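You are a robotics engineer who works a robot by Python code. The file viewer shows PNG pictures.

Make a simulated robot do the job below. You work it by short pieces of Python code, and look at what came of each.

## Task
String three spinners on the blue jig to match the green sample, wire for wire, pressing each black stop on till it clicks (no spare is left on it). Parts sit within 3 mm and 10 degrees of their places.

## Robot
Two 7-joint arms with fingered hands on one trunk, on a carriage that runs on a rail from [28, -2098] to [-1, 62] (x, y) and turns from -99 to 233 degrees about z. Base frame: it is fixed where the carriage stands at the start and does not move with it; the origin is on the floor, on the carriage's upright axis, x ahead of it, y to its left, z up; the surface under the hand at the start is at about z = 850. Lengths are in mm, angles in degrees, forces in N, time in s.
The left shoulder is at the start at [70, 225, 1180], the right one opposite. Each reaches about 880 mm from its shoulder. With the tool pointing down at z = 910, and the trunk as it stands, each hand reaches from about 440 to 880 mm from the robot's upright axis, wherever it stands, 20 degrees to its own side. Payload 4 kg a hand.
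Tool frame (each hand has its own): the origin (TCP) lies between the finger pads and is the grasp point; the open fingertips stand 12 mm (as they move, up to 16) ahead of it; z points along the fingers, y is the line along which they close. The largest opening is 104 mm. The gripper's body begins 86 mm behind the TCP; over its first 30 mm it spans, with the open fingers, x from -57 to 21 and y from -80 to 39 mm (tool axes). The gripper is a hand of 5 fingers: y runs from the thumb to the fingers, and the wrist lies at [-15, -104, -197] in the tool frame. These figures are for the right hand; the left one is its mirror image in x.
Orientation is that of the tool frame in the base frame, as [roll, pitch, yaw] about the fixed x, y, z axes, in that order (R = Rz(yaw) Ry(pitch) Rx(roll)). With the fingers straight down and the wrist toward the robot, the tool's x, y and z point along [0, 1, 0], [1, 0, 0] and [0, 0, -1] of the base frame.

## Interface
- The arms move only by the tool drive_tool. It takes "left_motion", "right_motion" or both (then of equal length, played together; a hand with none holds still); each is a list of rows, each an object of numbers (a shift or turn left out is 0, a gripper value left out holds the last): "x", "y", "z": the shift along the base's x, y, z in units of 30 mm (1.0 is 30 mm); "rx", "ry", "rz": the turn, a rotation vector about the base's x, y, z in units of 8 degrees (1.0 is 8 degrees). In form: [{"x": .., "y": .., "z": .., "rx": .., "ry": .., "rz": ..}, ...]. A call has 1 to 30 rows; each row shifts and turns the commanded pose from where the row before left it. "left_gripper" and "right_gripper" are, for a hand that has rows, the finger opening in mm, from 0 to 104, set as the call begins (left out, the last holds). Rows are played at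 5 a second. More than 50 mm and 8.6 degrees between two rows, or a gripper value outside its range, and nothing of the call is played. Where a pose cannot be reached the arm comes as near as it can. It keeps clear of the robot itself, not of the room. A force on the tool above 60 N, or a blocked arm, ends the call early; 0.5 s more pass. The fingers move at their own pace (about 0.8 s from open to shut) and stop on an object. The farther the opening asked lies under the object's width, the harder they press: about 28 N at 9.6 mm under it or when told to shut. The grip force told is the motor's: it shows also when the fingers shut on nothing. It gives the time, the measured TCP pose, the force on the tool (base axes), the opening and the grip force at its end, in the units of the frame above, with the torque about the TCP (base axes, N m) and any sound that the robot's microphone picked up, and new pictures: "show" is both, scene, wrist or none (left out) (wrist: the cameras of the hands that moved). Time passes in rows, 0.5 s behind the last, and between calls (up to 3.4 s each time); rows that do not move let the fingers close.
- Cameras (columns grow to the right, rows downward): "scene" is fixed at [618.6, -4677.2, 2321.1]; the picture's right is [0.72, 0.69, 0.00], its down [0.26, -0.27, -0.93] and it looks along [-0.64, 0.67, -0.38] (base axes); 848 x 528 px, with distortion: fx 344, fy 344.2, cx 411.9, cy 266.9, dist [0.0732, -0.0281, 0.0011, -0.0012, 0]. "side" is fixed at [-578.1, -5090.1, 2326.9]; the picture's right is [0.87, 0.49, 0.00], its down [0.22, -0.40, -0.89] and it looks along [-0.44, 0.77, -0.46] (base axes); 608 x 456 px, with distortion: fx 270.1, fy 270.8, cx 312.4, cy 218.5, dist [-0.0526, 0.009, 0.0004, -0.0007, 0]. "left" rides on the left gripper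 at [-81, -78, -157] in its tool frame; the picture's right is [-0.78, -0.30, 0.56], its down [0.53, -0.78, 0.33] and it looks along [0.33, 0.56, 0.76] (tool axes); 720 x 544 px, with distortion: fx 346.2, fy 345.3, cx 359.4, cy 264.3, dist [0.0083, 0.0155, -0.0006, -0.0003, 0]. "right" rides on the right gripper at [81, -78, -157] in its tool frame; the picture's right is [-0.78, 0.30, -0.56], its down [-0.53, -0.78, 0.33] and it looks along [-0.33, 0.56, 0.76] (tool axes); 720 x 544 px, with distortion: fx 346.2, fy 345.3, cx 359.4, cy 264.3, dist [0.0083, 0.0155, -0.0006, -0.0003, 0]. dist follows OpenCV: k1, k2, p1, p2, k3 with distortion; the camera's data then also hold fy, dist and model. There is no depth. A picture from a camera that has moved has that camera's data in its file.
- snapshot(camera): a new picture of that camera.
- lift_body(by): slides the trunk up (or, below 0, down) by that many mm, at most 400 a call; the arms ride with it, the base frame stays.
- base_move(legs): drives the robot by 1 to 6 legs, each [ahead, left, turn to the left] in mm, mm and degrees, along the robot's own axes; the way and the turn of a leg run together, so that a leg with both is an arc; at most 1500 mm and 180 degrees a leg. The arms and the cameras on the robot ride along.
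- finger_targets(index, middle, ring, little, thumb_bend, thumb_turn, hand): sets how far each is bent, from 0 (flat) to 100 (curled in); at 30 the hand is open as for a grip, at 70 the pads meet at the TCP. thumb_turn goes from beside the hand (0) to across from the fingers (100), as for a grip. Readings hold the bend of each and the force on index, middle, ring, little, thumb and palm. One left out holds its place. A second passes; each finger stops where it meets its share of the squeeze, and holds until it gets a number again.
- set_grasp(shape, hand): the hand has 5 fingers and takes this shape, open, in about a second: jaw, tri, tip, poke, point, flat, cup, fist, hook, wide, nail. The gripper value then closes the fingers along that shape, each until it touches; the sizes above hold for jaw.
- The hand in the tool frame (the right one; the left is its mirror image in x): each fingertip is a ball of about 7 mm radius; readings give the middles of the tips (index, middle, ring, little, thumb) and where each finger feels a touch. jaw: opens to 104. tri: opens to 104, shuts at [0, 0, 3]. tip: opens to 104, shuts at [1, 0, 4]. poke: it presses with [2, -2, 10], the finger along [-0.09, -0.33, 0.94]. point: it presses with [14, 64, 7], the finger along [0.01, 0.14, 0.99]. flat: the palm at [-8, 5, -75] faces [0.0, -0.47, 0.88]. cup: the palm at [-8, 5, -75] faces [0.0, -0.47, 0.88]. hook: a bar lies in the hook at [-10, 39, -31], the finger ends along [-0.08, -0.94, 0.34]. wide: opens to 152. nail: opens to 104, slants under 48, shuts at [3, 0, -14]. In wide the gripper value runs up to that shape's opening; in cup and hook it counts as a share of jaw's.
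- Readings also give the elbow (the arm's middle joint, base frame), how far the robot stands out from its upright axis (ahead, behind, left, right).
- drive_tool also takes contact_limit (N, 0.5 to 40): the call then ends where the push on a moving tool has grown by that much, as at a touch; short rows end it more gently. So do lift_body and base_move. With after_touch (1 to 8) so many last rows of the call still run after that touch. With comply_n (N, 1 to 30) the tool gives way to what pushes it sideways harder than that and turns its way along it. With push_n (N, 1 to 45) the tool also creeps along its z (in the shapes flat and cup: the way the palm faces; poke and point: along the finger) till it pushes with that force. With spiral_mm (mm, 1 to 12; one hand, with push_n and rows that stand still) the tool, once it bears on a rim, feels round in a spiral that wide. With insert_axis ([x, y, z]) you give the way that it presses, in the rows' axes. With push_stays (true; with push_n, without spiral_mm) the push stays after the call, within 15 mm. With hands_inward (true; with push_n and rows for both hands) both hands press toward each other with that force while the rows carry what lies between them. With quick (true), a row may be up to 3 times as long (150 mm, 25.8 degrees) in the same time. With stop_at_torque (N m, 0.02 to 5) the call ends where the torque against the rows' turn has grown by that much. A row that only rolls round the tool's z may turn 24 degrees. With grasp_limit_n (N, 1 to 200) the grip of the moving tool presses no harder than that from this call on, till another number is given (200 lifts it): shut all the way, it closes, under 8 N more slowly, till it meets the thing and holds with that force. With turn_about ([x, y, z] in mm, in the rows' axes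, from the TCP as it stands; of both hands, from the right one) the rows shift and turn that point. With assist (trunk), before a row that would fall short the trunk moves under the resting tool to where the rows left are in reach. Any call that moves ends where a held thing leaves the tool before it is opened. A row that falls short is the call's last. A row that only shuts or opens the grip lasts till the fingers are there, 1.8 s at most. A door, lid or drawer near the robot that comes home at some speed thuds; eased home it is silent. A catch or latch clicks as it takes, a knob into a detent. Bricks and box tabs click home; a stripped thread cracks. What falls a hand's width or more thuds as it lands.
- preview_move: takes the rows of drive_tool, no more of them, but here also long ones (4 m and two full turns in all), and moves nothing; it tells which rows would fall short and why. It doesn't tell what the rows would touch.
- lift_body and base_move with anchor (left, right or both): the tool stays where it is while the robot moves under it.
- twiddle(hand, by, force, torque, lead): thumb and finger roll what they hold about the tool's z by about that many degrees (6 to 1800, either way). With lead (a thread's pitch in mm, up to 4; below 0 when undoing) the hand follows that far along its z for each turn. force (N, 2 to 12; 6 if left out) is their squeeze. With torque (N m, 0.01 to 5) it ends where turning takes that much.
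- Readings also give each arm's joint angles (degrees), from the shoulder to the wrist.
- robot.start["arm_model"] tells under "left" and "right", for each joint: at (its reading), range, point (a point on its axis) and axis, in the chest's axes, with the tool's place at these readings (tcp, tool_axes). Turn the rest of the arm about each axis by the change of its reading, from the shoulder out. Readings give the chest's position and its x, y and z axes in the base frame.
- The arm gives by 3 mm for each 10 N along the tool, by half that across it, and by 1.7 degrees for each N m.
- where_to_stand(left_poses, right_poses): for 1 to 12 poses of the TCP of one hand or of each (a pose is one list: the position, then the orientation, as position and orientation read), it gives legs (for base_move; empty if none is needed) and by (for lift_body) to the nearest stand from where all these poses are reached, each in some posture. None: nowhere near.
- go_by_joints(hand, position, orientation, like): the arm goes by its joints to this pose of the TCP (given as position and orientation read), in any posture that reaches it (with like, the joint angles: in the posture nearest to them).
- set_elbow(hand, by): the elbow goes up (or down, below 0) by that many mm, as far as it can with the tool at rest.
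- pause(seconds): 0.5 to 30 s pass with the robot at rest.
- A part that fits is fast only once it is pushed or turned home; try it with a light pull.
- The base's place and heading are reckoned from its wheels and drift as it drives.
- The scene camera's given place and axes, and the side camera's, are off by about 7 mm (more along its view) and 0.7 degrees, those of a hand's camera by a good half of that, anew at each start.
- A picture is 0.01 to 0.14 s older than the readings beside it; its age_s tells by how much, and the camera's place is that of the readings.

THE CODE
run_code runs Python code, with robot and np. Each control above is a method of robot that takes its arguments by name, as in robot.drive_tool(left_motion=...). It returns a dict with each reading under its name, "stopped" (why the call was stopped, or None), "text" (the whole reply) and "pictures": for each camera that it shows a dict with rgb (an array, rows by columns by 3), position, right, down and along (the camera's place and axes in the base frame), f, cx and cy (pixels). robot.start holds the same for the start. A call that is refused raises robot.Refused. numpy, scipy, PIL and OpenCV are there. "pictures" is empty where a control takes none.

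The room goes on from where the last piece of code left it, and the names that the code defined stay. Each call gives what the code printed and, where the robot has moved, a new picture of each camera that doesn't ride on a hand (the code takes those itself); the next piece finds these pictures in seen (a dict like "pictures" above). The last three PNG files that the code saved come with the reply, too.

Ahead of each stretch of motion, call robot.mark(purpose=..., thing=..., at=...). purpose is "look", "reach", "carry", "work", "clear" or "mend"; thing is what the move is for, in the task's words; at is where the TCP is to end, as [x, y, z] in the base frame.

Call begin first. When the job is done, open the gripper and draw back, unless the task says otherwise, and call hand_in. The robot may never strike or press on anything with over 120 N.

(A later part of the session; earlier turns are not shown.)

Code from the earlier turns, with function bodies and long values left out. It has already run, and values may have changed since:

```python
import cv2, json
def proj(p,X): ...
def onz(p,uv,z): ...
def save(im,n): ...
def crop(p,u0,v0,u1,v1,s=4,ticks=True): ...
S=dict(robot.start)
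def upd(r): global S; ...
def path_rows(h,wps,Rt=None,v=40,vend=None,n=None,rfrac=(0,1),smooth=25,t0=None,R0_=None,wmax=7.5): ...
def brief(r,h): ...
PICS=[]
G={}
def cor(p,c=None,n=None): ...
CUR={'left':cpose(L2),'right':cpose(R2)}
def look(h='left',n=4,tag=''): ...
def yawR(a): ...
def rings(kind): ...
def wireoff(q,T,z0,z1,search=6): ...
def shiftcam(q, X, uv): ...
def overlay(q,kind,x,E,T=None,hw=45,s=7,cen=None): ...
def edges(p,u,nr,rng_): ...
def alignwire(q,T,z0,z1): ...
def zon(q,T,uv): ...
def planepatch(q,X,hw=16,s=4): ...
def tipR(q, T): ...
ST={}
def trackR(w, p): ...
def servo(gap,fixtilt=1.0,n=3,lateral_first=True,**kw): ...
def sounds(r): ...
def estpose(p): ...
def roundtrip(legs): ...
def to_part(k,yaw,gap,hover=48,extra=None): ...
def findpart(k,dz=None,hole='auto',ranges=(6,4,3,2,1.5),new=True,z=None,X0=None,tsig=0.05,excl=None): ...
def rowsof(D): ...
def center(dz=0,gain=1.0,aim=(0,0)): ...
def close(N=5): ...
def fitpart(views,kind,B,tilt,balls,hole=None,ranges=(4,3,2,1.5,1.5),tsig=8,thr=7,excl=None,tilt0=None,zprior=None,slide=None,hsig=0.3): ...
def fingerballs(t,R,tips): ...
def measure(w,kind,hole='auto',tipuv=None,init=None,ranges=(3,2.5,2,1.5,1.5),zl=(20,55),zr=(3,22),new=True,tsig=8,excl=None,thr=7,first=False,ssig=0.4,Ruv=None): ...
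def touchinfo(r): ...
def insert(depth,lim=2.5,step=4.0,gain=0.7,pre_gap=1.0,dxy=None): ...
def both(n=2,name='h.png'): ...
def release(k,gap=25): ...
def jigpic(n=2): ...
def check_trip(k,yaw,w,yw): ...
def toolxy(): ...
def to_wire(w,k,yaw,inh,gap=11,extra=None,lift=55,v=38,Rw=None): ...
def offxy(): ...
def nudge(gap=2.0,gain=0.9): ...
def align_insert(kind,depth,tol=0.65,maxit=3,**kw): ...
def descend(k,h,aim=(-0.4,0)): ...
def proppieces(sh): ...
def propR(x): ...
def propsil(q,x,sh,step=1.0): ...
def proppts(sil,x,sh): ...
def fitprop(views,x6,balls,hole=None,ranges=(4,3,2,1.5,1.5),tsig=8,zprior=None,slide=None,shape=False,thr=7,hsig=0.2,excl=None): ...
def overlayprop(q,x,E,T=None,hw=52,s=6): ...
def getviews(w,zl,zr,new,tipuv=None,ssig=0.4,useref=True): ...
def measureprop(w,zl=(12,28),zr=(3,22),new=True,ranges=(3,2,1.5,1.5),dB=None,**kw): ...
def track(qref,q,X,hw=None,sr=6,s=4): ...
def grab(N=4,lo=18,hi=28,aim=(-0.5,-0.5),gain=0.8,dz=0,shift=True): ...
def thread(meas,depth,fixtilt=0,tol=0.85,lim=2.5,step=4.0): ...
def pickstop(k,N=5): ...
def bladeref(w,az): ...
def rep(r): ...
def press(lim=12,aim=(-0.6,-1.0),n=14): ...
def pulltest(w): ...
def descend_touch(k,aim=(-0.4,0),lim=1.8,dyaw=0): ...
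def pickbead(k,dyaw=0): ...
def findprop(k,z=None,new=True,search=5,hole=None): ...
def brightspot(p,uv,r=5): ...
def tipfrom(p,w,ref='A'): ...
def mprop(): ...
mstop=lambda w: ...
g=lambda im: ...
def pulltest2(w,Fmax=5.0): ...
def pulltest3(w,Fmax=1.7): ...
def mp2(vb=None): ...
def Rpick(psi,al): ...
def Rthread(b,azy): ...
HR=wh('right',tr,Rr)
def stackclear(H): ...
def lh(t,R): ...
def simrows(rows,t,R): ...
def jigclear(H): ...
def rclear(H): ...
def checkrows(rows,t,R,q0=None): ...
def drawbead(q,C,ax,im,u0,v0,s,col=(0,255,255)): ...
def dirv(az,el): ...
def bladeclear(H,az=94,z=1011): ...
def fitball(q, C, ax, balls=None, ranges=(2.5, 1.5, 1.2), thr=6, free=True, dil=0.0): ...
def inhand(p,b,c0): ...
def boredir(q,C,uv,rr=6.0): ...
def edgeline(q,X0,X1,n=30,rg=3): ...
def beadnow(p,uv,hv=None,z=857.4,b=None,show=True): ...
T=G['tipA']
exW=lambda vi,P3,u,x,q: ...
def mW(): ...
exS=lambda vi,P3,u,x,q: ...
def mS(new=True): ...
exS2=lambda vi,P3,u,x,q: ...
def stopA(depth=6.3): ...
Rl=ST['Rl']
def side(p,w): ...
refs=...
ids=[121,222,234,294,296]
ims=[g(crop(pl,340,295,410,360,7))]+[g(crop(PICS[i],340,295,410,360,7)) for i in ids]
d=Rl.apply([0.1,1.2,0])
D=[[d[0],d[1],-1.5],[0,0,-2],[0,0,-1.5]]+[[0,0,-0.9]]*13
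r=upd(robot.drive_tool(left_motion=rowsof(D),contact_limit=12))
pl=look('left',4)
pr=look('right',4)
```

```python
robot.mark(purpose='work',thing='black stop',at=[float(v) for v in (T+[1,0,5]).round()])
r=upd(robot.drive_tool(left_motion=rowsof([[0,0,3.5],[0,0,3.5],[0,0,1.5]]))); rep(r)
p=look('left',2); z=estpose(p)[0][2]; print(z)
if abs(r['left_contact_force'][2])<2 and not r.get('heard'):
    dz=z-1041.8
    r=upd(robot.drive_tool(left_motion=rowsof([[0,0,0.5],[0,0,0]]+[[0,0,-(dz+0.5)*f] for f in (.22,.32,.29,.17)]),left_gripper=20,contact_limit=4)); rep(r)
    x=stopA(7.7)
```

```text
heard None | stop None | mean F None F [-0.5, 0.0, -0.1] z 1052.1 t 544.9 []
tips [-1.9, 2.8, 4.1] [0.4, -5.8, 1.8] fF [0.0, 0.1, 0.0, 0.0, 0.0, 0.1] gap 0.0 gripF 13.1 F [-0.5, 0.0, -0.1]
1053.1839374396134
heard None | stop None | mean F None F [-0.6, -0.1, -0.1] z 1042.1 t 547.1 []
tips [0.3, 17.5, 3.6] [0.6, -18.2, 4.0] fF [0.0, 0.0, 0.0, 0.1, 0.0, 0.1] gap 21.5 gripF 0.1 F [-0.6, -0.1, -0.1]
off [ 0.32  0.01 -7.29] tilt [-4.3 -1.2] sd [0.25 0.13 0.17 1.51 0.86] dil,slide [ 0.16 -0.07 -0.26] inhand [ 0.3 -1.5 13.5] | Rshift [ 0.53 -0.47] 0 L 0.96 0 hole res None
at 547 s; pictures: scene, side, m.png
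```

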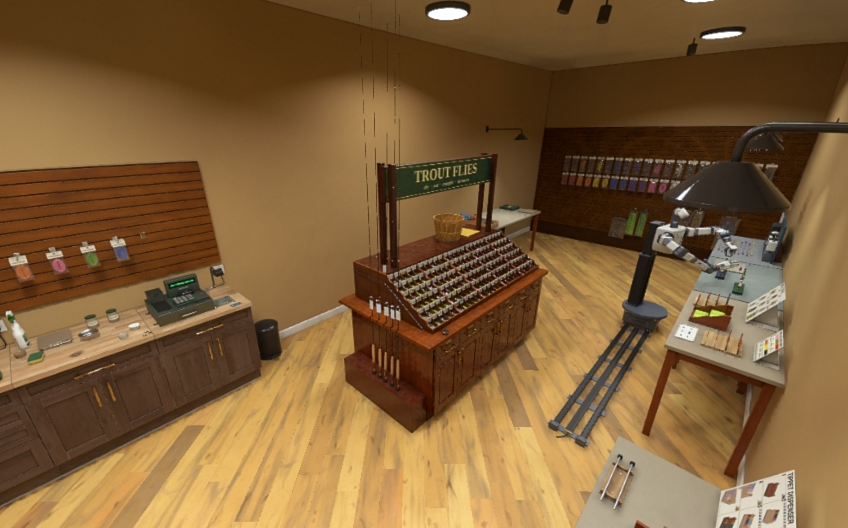

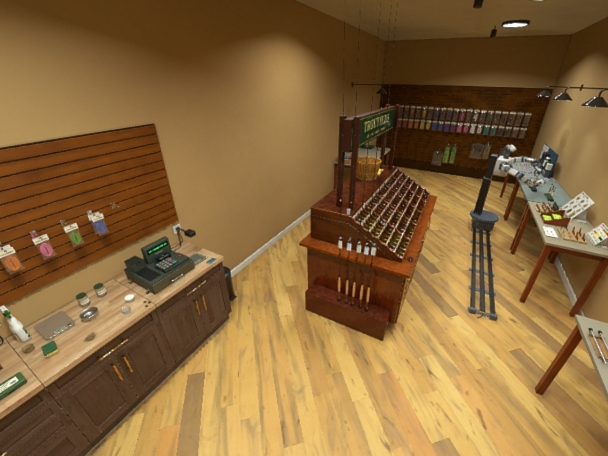

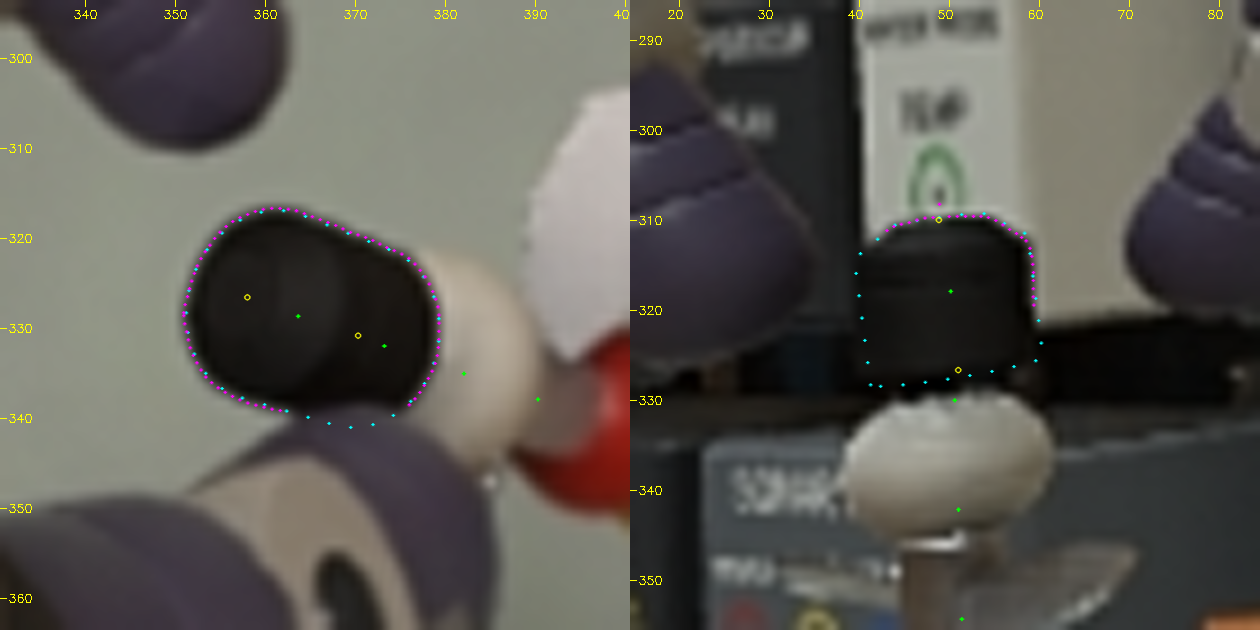

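```python
d=ST['Rl'].apply([0.2,-0.95,0]); d[2]=0
r=upd(robot.drive_tool(left_motion=rowsof([d]+[[0,0,0]]*4),left_gripper=0,grasp_limit_n=4)); rep(r); print(r.get('left_touch')); p0=look('right',3); F0=r['left_mean force'][2]
dz=1.0 if F0>-0.5 else 0.5
if not r.get('heard'):
  for i in range(3):
    r=upd(robot.drive_tool(left_motion=rowsof([[0,0,dz]]+[[0,0,0]]*3))); rep(r); F=-r['left_mean force'][2]; print('pull',round(F,2))
    if r.get('heard') or F>1.4: break
    dz=0.5
p1=look('right',3)
save(g(np.hstack([crop(pp,15,283,85,353,9) for pp in(p0,p1)])),'h.png')
```

```text
heard None | stop None | mean F [1.32, -1.03, -0.28] F [0.9, -0.7, 0.6] z 1042.0 t 549.1 []
tips [-0.3, 9.8, 4.1] [-0.2, -13.5, 3.0] fF [4.2, 0.0, 0.1, 0.0, 2.8, 0.1] gap 9.5 gripF 4.0 F [0.9, -0.7, 0.6]
[[-1.5, 5.3, 3.7], None, None, None, [-0.9, -7.5, 2.6]]
heard None | stop None | mean F [0.59, -0.63, -0.96] F [0.6, -0.8, -0.5] z 1042.5 t 550.0 []
tips [-0.3, 9.8, 4.1] [-0.2, -13.5, 3.0] fF [3.6, 0.1, 0.1, 0.1, 3.1, 0.0] gap 9.4 gripF 3.8 F [0.6, -0.8, -0.5]
pull 0.96
heard None | stop None | mean F [-0.18, 0.19, -1.68] F [-0.7, -0.8, -1.7] z 1043.3 t 550.9 []
tips [-0.3, 9.8, 4.1] [-0.2, -13.5, 3.0] fF [3.3, 0.0, 0.0, 0.0, 3.2, 0.0] gap 9.6 gripF 3.9 F [-0.7, -0.8, -1.7]
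pull 1.68
at 551 s; pictures: scene, side, h.png
```

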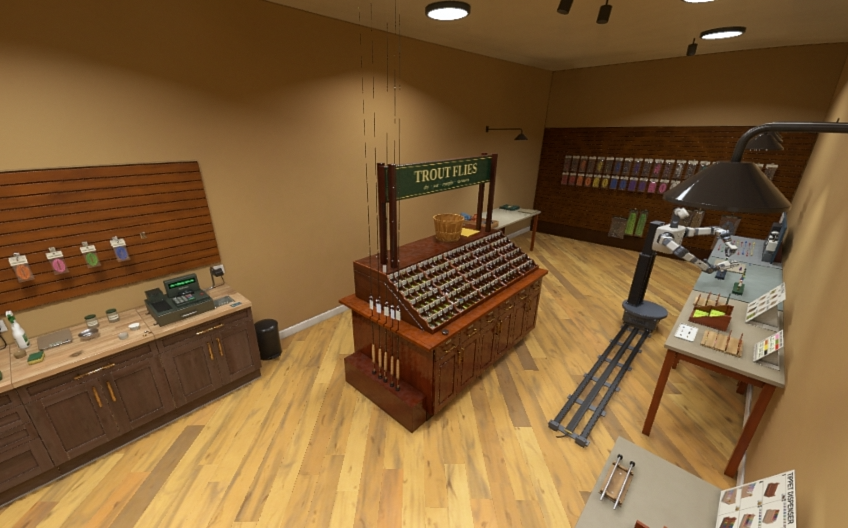

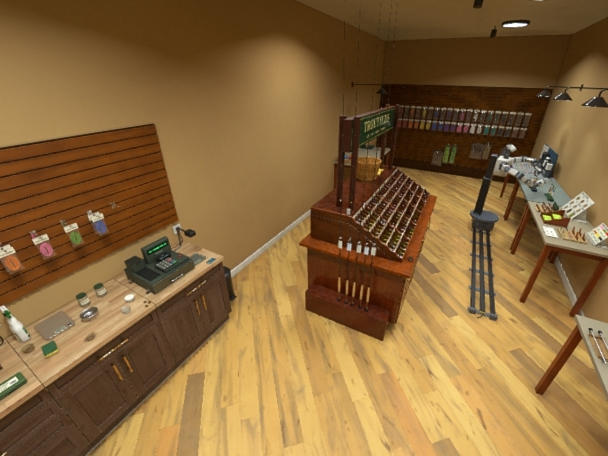

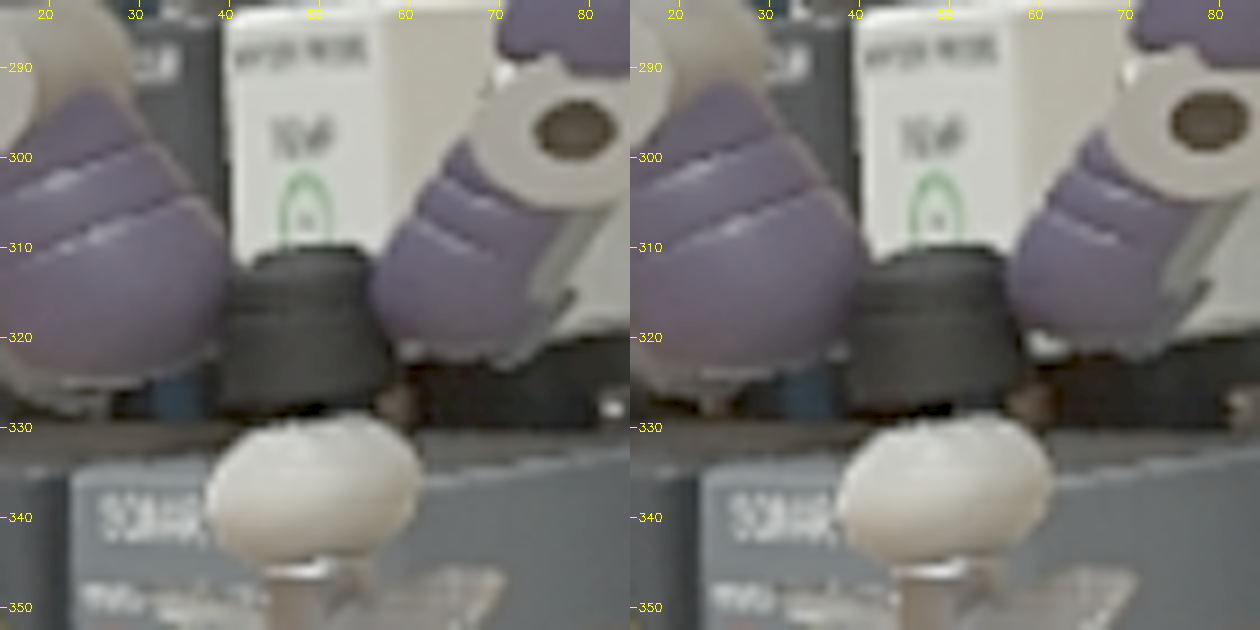

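```python
p=look('left',2); t,R=estpose(p); CUR['left']=(t,R); tg=np.array([440.,190.,1130.])
robot.mark(purpose='clear',thing='black stop',at=[float(v) for v in tg])
rows=[dict(z=-0.4/30),dict(x=0)]+path_rows('left',[t+[0,0,55],tg],yawR(-30),v=40,smooth=20,t0=t,R0_=R)
pv=robot.preview_move(left_motion=rows)['text']; print(pv[:60])
if 'every row is in reach' in pv:
    S.pop('heard',None); r=upd(robot.drive_tool(left_motion=rows,left_gripper=45)); rep(r); brief(r,'left')
    pl=look('left',4); pr=look('right',6)
    save(np.hstack([pl['rgb'],pr['rgb']]),'a.png')
    save(g(crop(pr,0,295,260,544,4,ticks=False)),'b.png')
    # the sample, from earlier pictures
    s1=np.rot90(g(crop(PICS[382] if PICS[382]['cam']=='left' else PICS[381],60,0,320,230,4,ticks=False)),-1)
    save(np.ascontiguousarray(s1),'c.png')
```

```text
every row is in reach
left fingertips at the last pose, as n
heard None | stop None | mean F None F [-1.0, -0.5, 0.4] z 1130.1 t 554.4 []
tips [-0.7, 30.9, 4.4] [0.3, -32.0, 3.2] fF [0.0, 0.1, 0.0, 0.1, 0.0, 0.0] gap 45.2 gripF 0.1 F [-1.0, -0.5, 0.4]
left t 554.4 stop None pos [439.2, 189.9, 1130.1] ori [179.8, -0.1, 60.2] F [-1.0, -0.5, 0.4] gap 45.2 gripF 0.1
at 554 s; pictures: scene, side, a.png, b.png, c.png
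```

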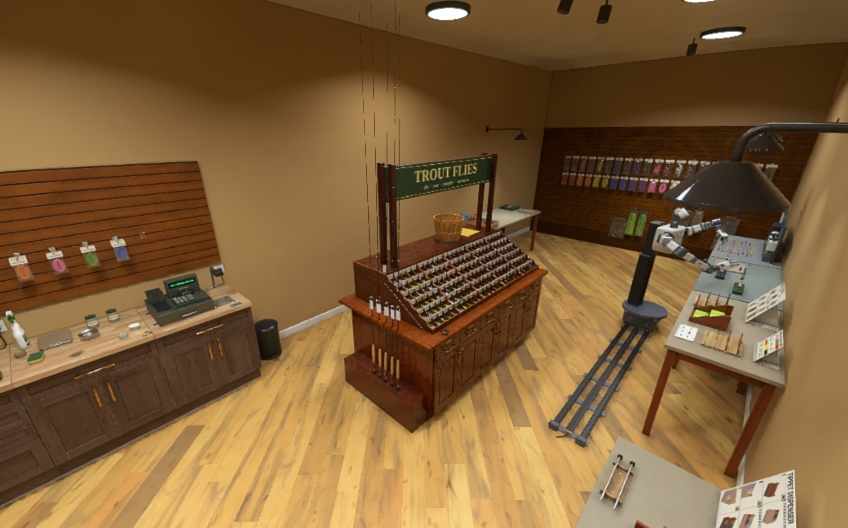

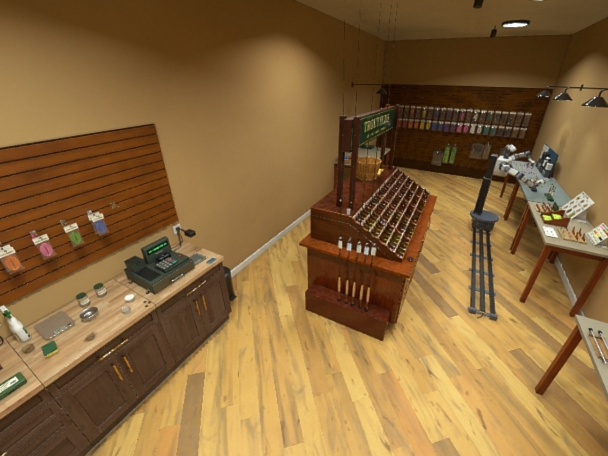

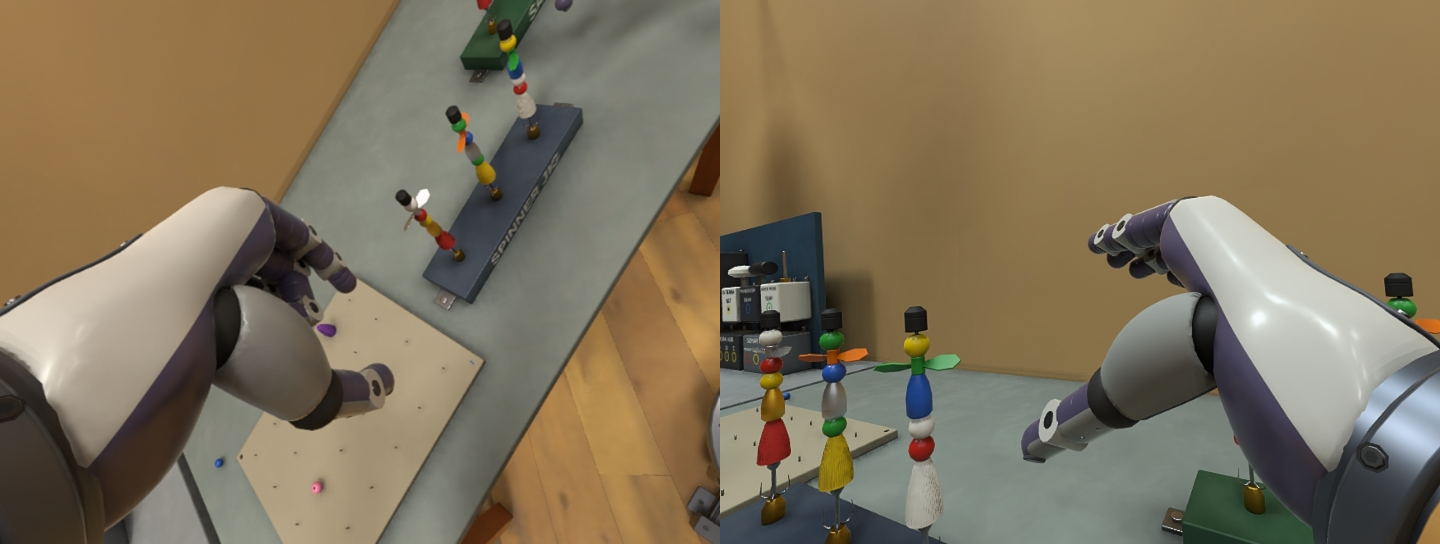

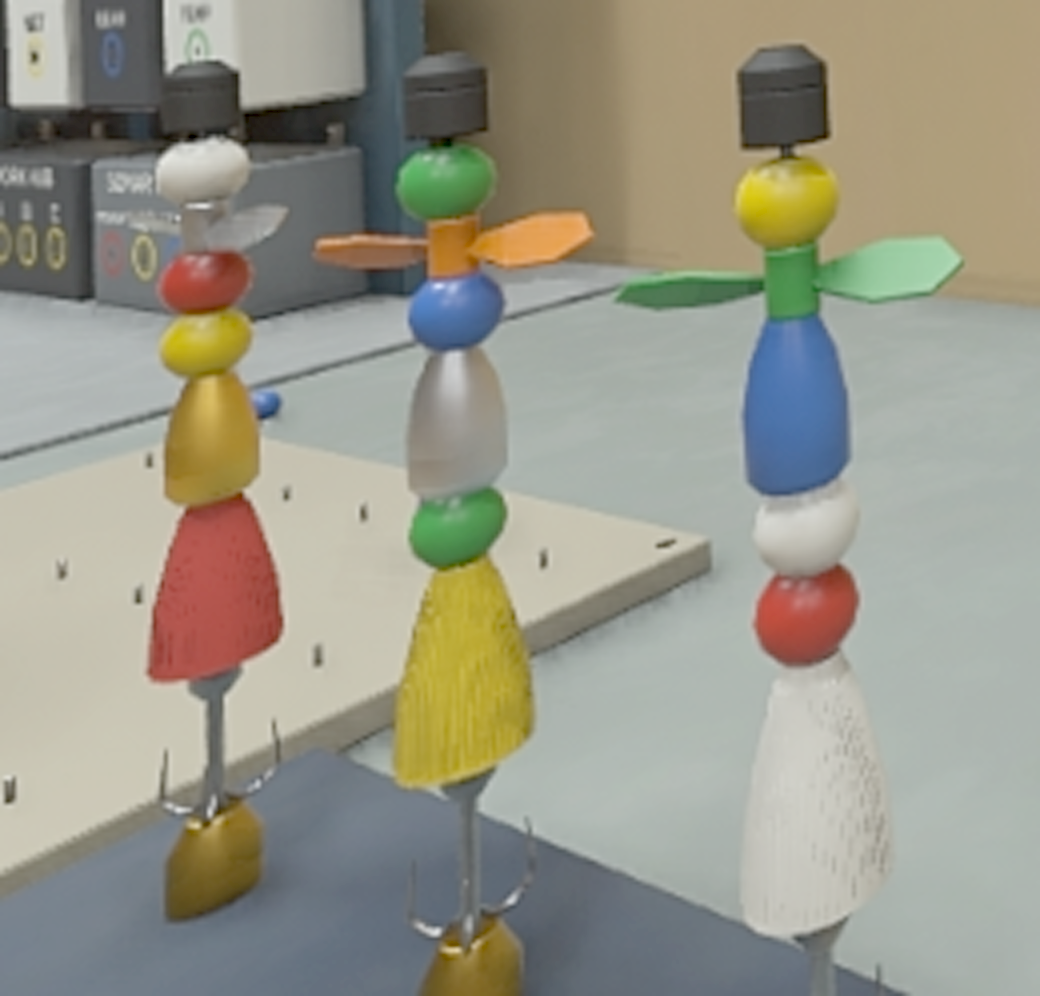

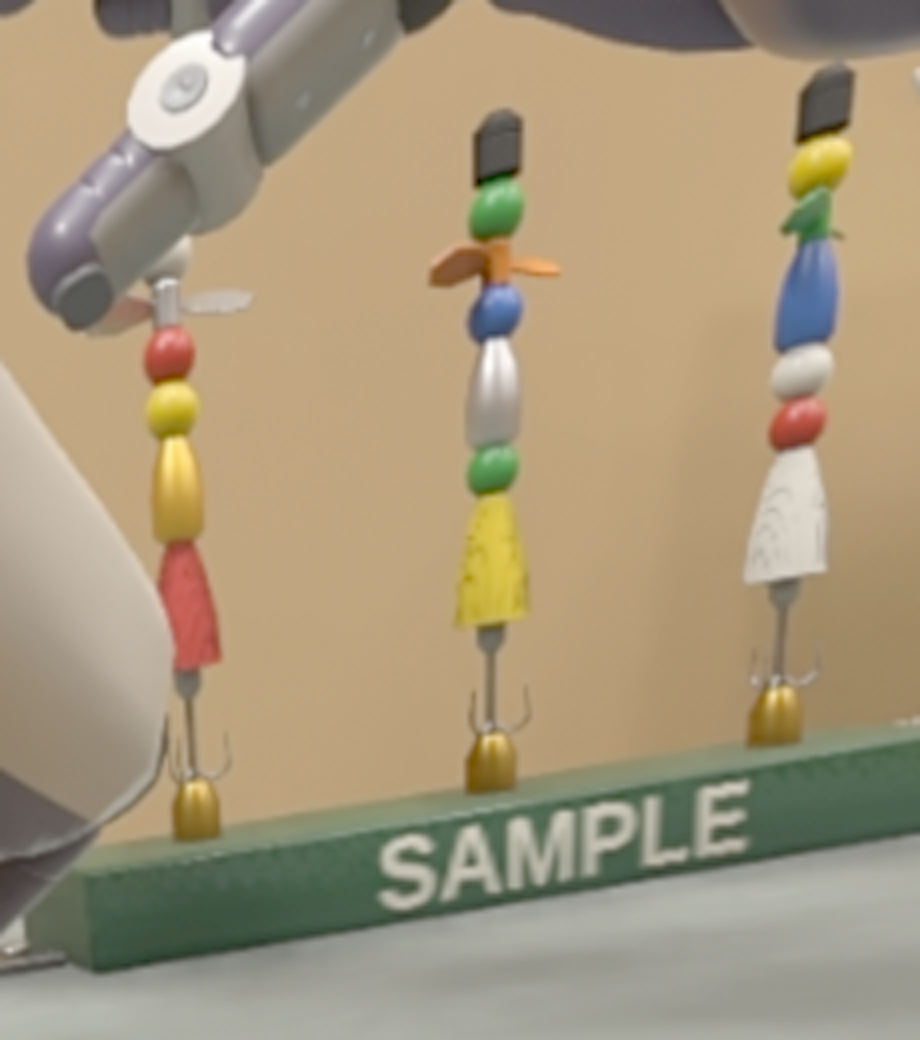

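```python
print([k for k in G]); 
for k in G:
    if isinstance(G[k],np.ndarray) and G[k].shape==(3,) and G[k][1]<-100: print(k,G[k].round())
pr=look('right',2); tr,Rr=estpose(pr); CUR['right']=(tr,Rr); print(tr); print(HR.round())
tgr=tr+[-110,-50,100]
rows=path_rows('right',[tr+[-20,-12,45],tgr],Rr,v=35,smooth=20,t0=tr,R0_=Rr)
for tt,RR in simrows(rows,tr,Rr):
    H=HR.copy(); H[:,:3]+=tt-tr; print(tt.round(),stackclear(H))
print(robot.preview_move(right_motion=rows)['text'][:200])
```

```text
['skirt_white', 'skirt_purple', 'skirt_red', 'red_b', 'yellow_b', 'green_r', 'prop_green', 'prop_orange', 'body_gold', 'prop_silver', 'pink', 'green_l', 'screw_fr', 'pin0', 'pin1', 'pin2', 'pin3', 'pin4', 'pin5', 'pin6', 'pin7', 'pin8', 'pin9', 'pin10', 'pin11', 'pin12', 'pin13', 'pin14', 'pin15', 'pin16', 'tipA', 'tipB', 'tipC']
[ 577.19469392 -181.17738965 1026.73566361]
[[ 613. -180. 1074.    9.]
 [ 624. -187. 1064.    9.]
 [ 635. -199. 1055.    9.]
 [ 635. -222. 1049.    9.]
 [ 540. -178.  979.   10.]
 [ 604. -217. 1083.   14.]
 [ 624. -237. 1062.   14.]
 [ 530. -215.  998.   16.]
 [ 573. -246. 1071.   24.]
 [ 596. -262. 1051.   24.]
 [ 525. -256. 1025.   28.]
 [ 544. -284. 1034.   40.]
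 [ 503. -306. 1015.   42.]
 [ 445. -358.  990.   55.]
 [ 413. -279. 1055.   28.]
 [ 434. -299. 1033.   25.]]
[ 572. -184. 1038.] [249. 159.  68.]
[ 562. -190. 1060.] [241. 151.  61.]
[ 543. -199. 1081.] [267. 177.  89.]
[ 517. -210. 1096.] [281. 193. 109.]
[ 492. -221. 1111.] [298. 212. 132.]
[ 476. -228. 1122.] [310. 227. 149.]
[ 467. -231. 1127.] [317. 234. 158.]
every row is in reach
right fingertips at the last pose, as now bent (base frame): [[502.0, -229.0, 1174.0], [514.0, -236.0, 1165.0], [524.0, -247.0, 1156.0], [525.0, -271.0, 1150.0], [430.0, -226.0,
at 554 s; pictures: scene, side
```

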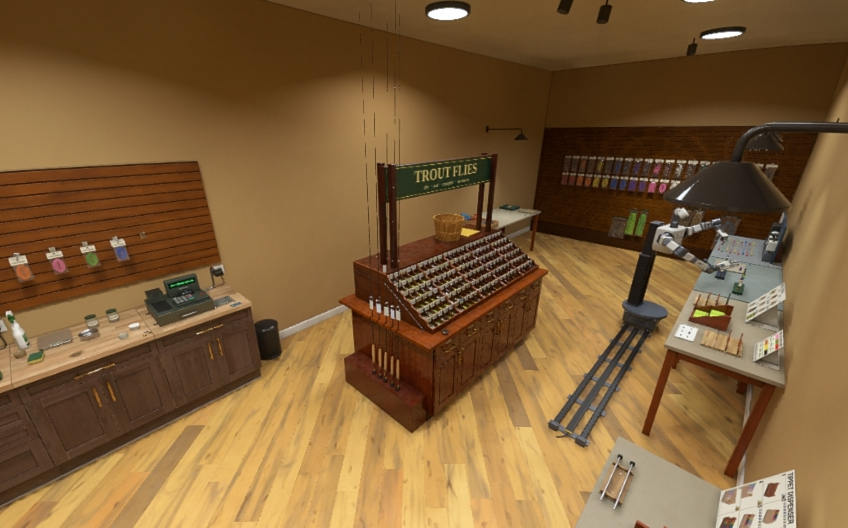

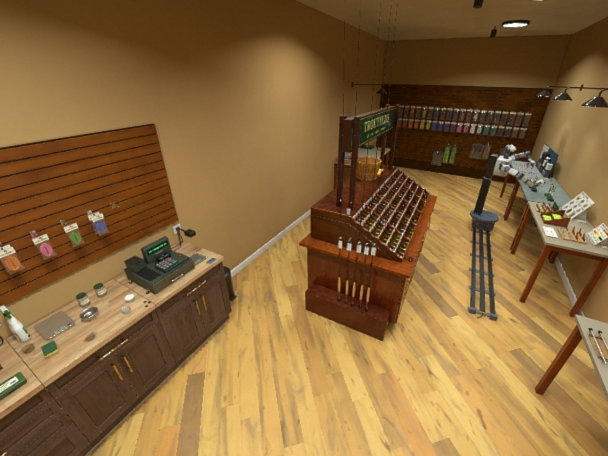

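```python
sA=onz(cor(pl),[493,27],882); sB=onz(cor(pr),[535,505],882); print(sA.round(),sB.round())
if min(sA[0],sB[0])>640:
    robot.mark(purpose='clear',thing='spinners',at=[float(v) for v in tgr.round()])
    r=upd(robot.drive_tool(right_motion=rows)); brief(r,'right'); print(r.get('heard'))
pl2=look('left',4); pr2=look('right',4)
save(np.hstack([pl2['rgb'],pr2['rgb']]),'a.png')
```

```text
[ 693. -252.  882.] [ 690. -254.  882.]
right t 556.3 stop None pos [467.4, -231.4, 1126.5] ori [109.0, -35.7, 144.8] F [-0.3, 0.5, -0.8] gap 103.4 gripF 0.0
None
at 556 s; pictures: scene, side, a.png
```

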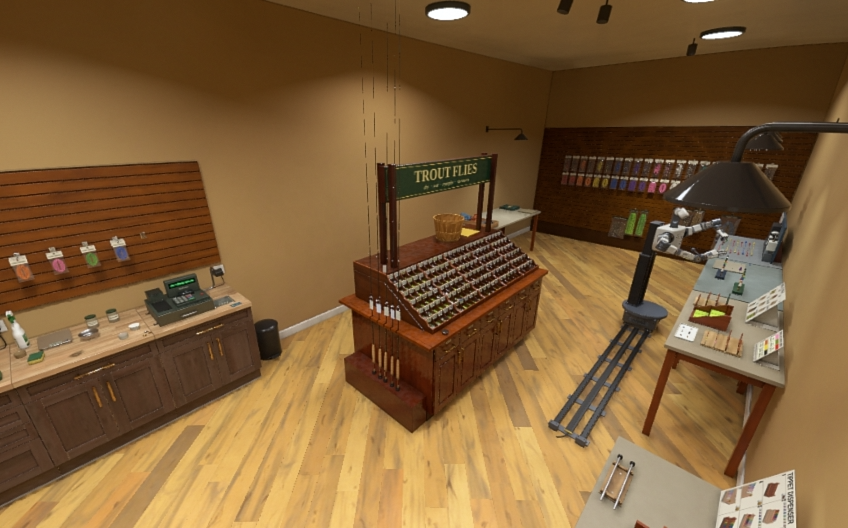

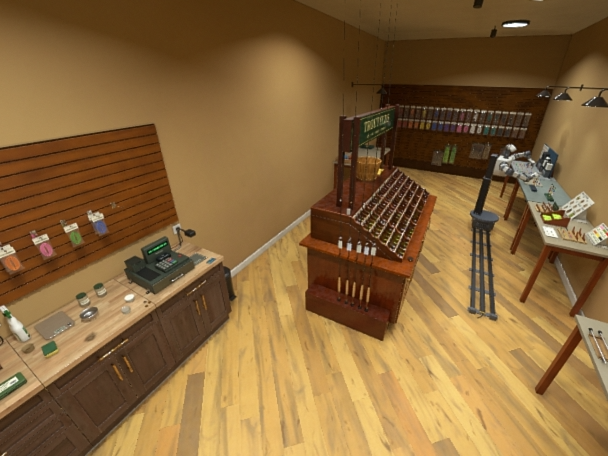

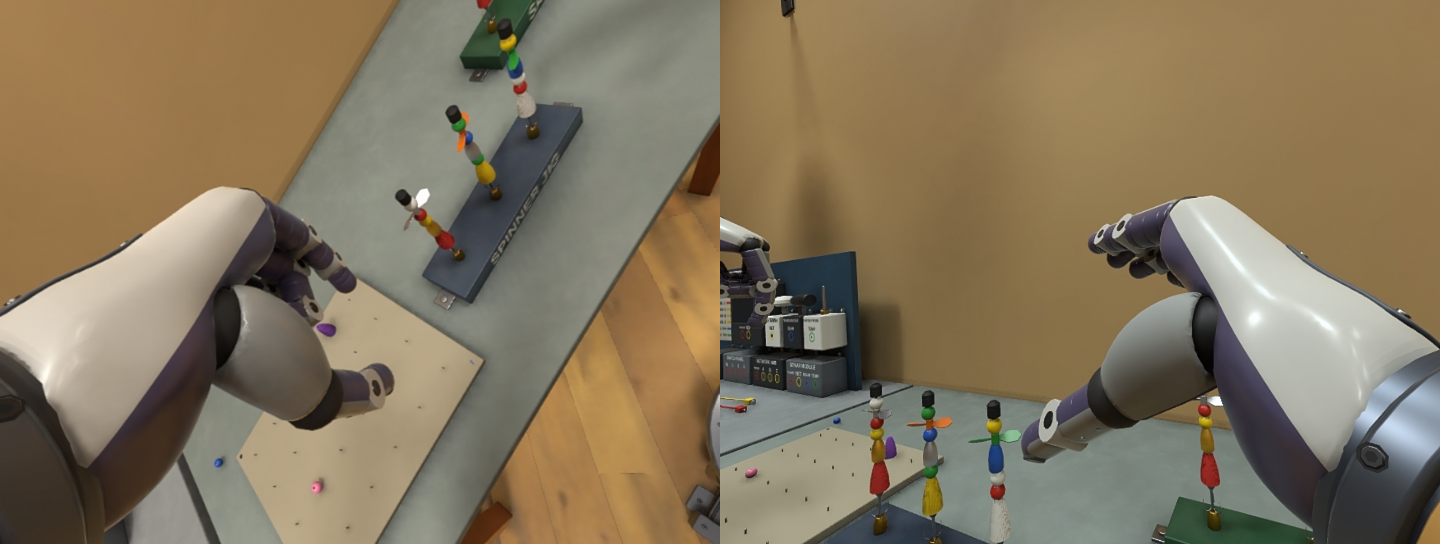

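Request:
hand_in()

```text
Handed in.
```

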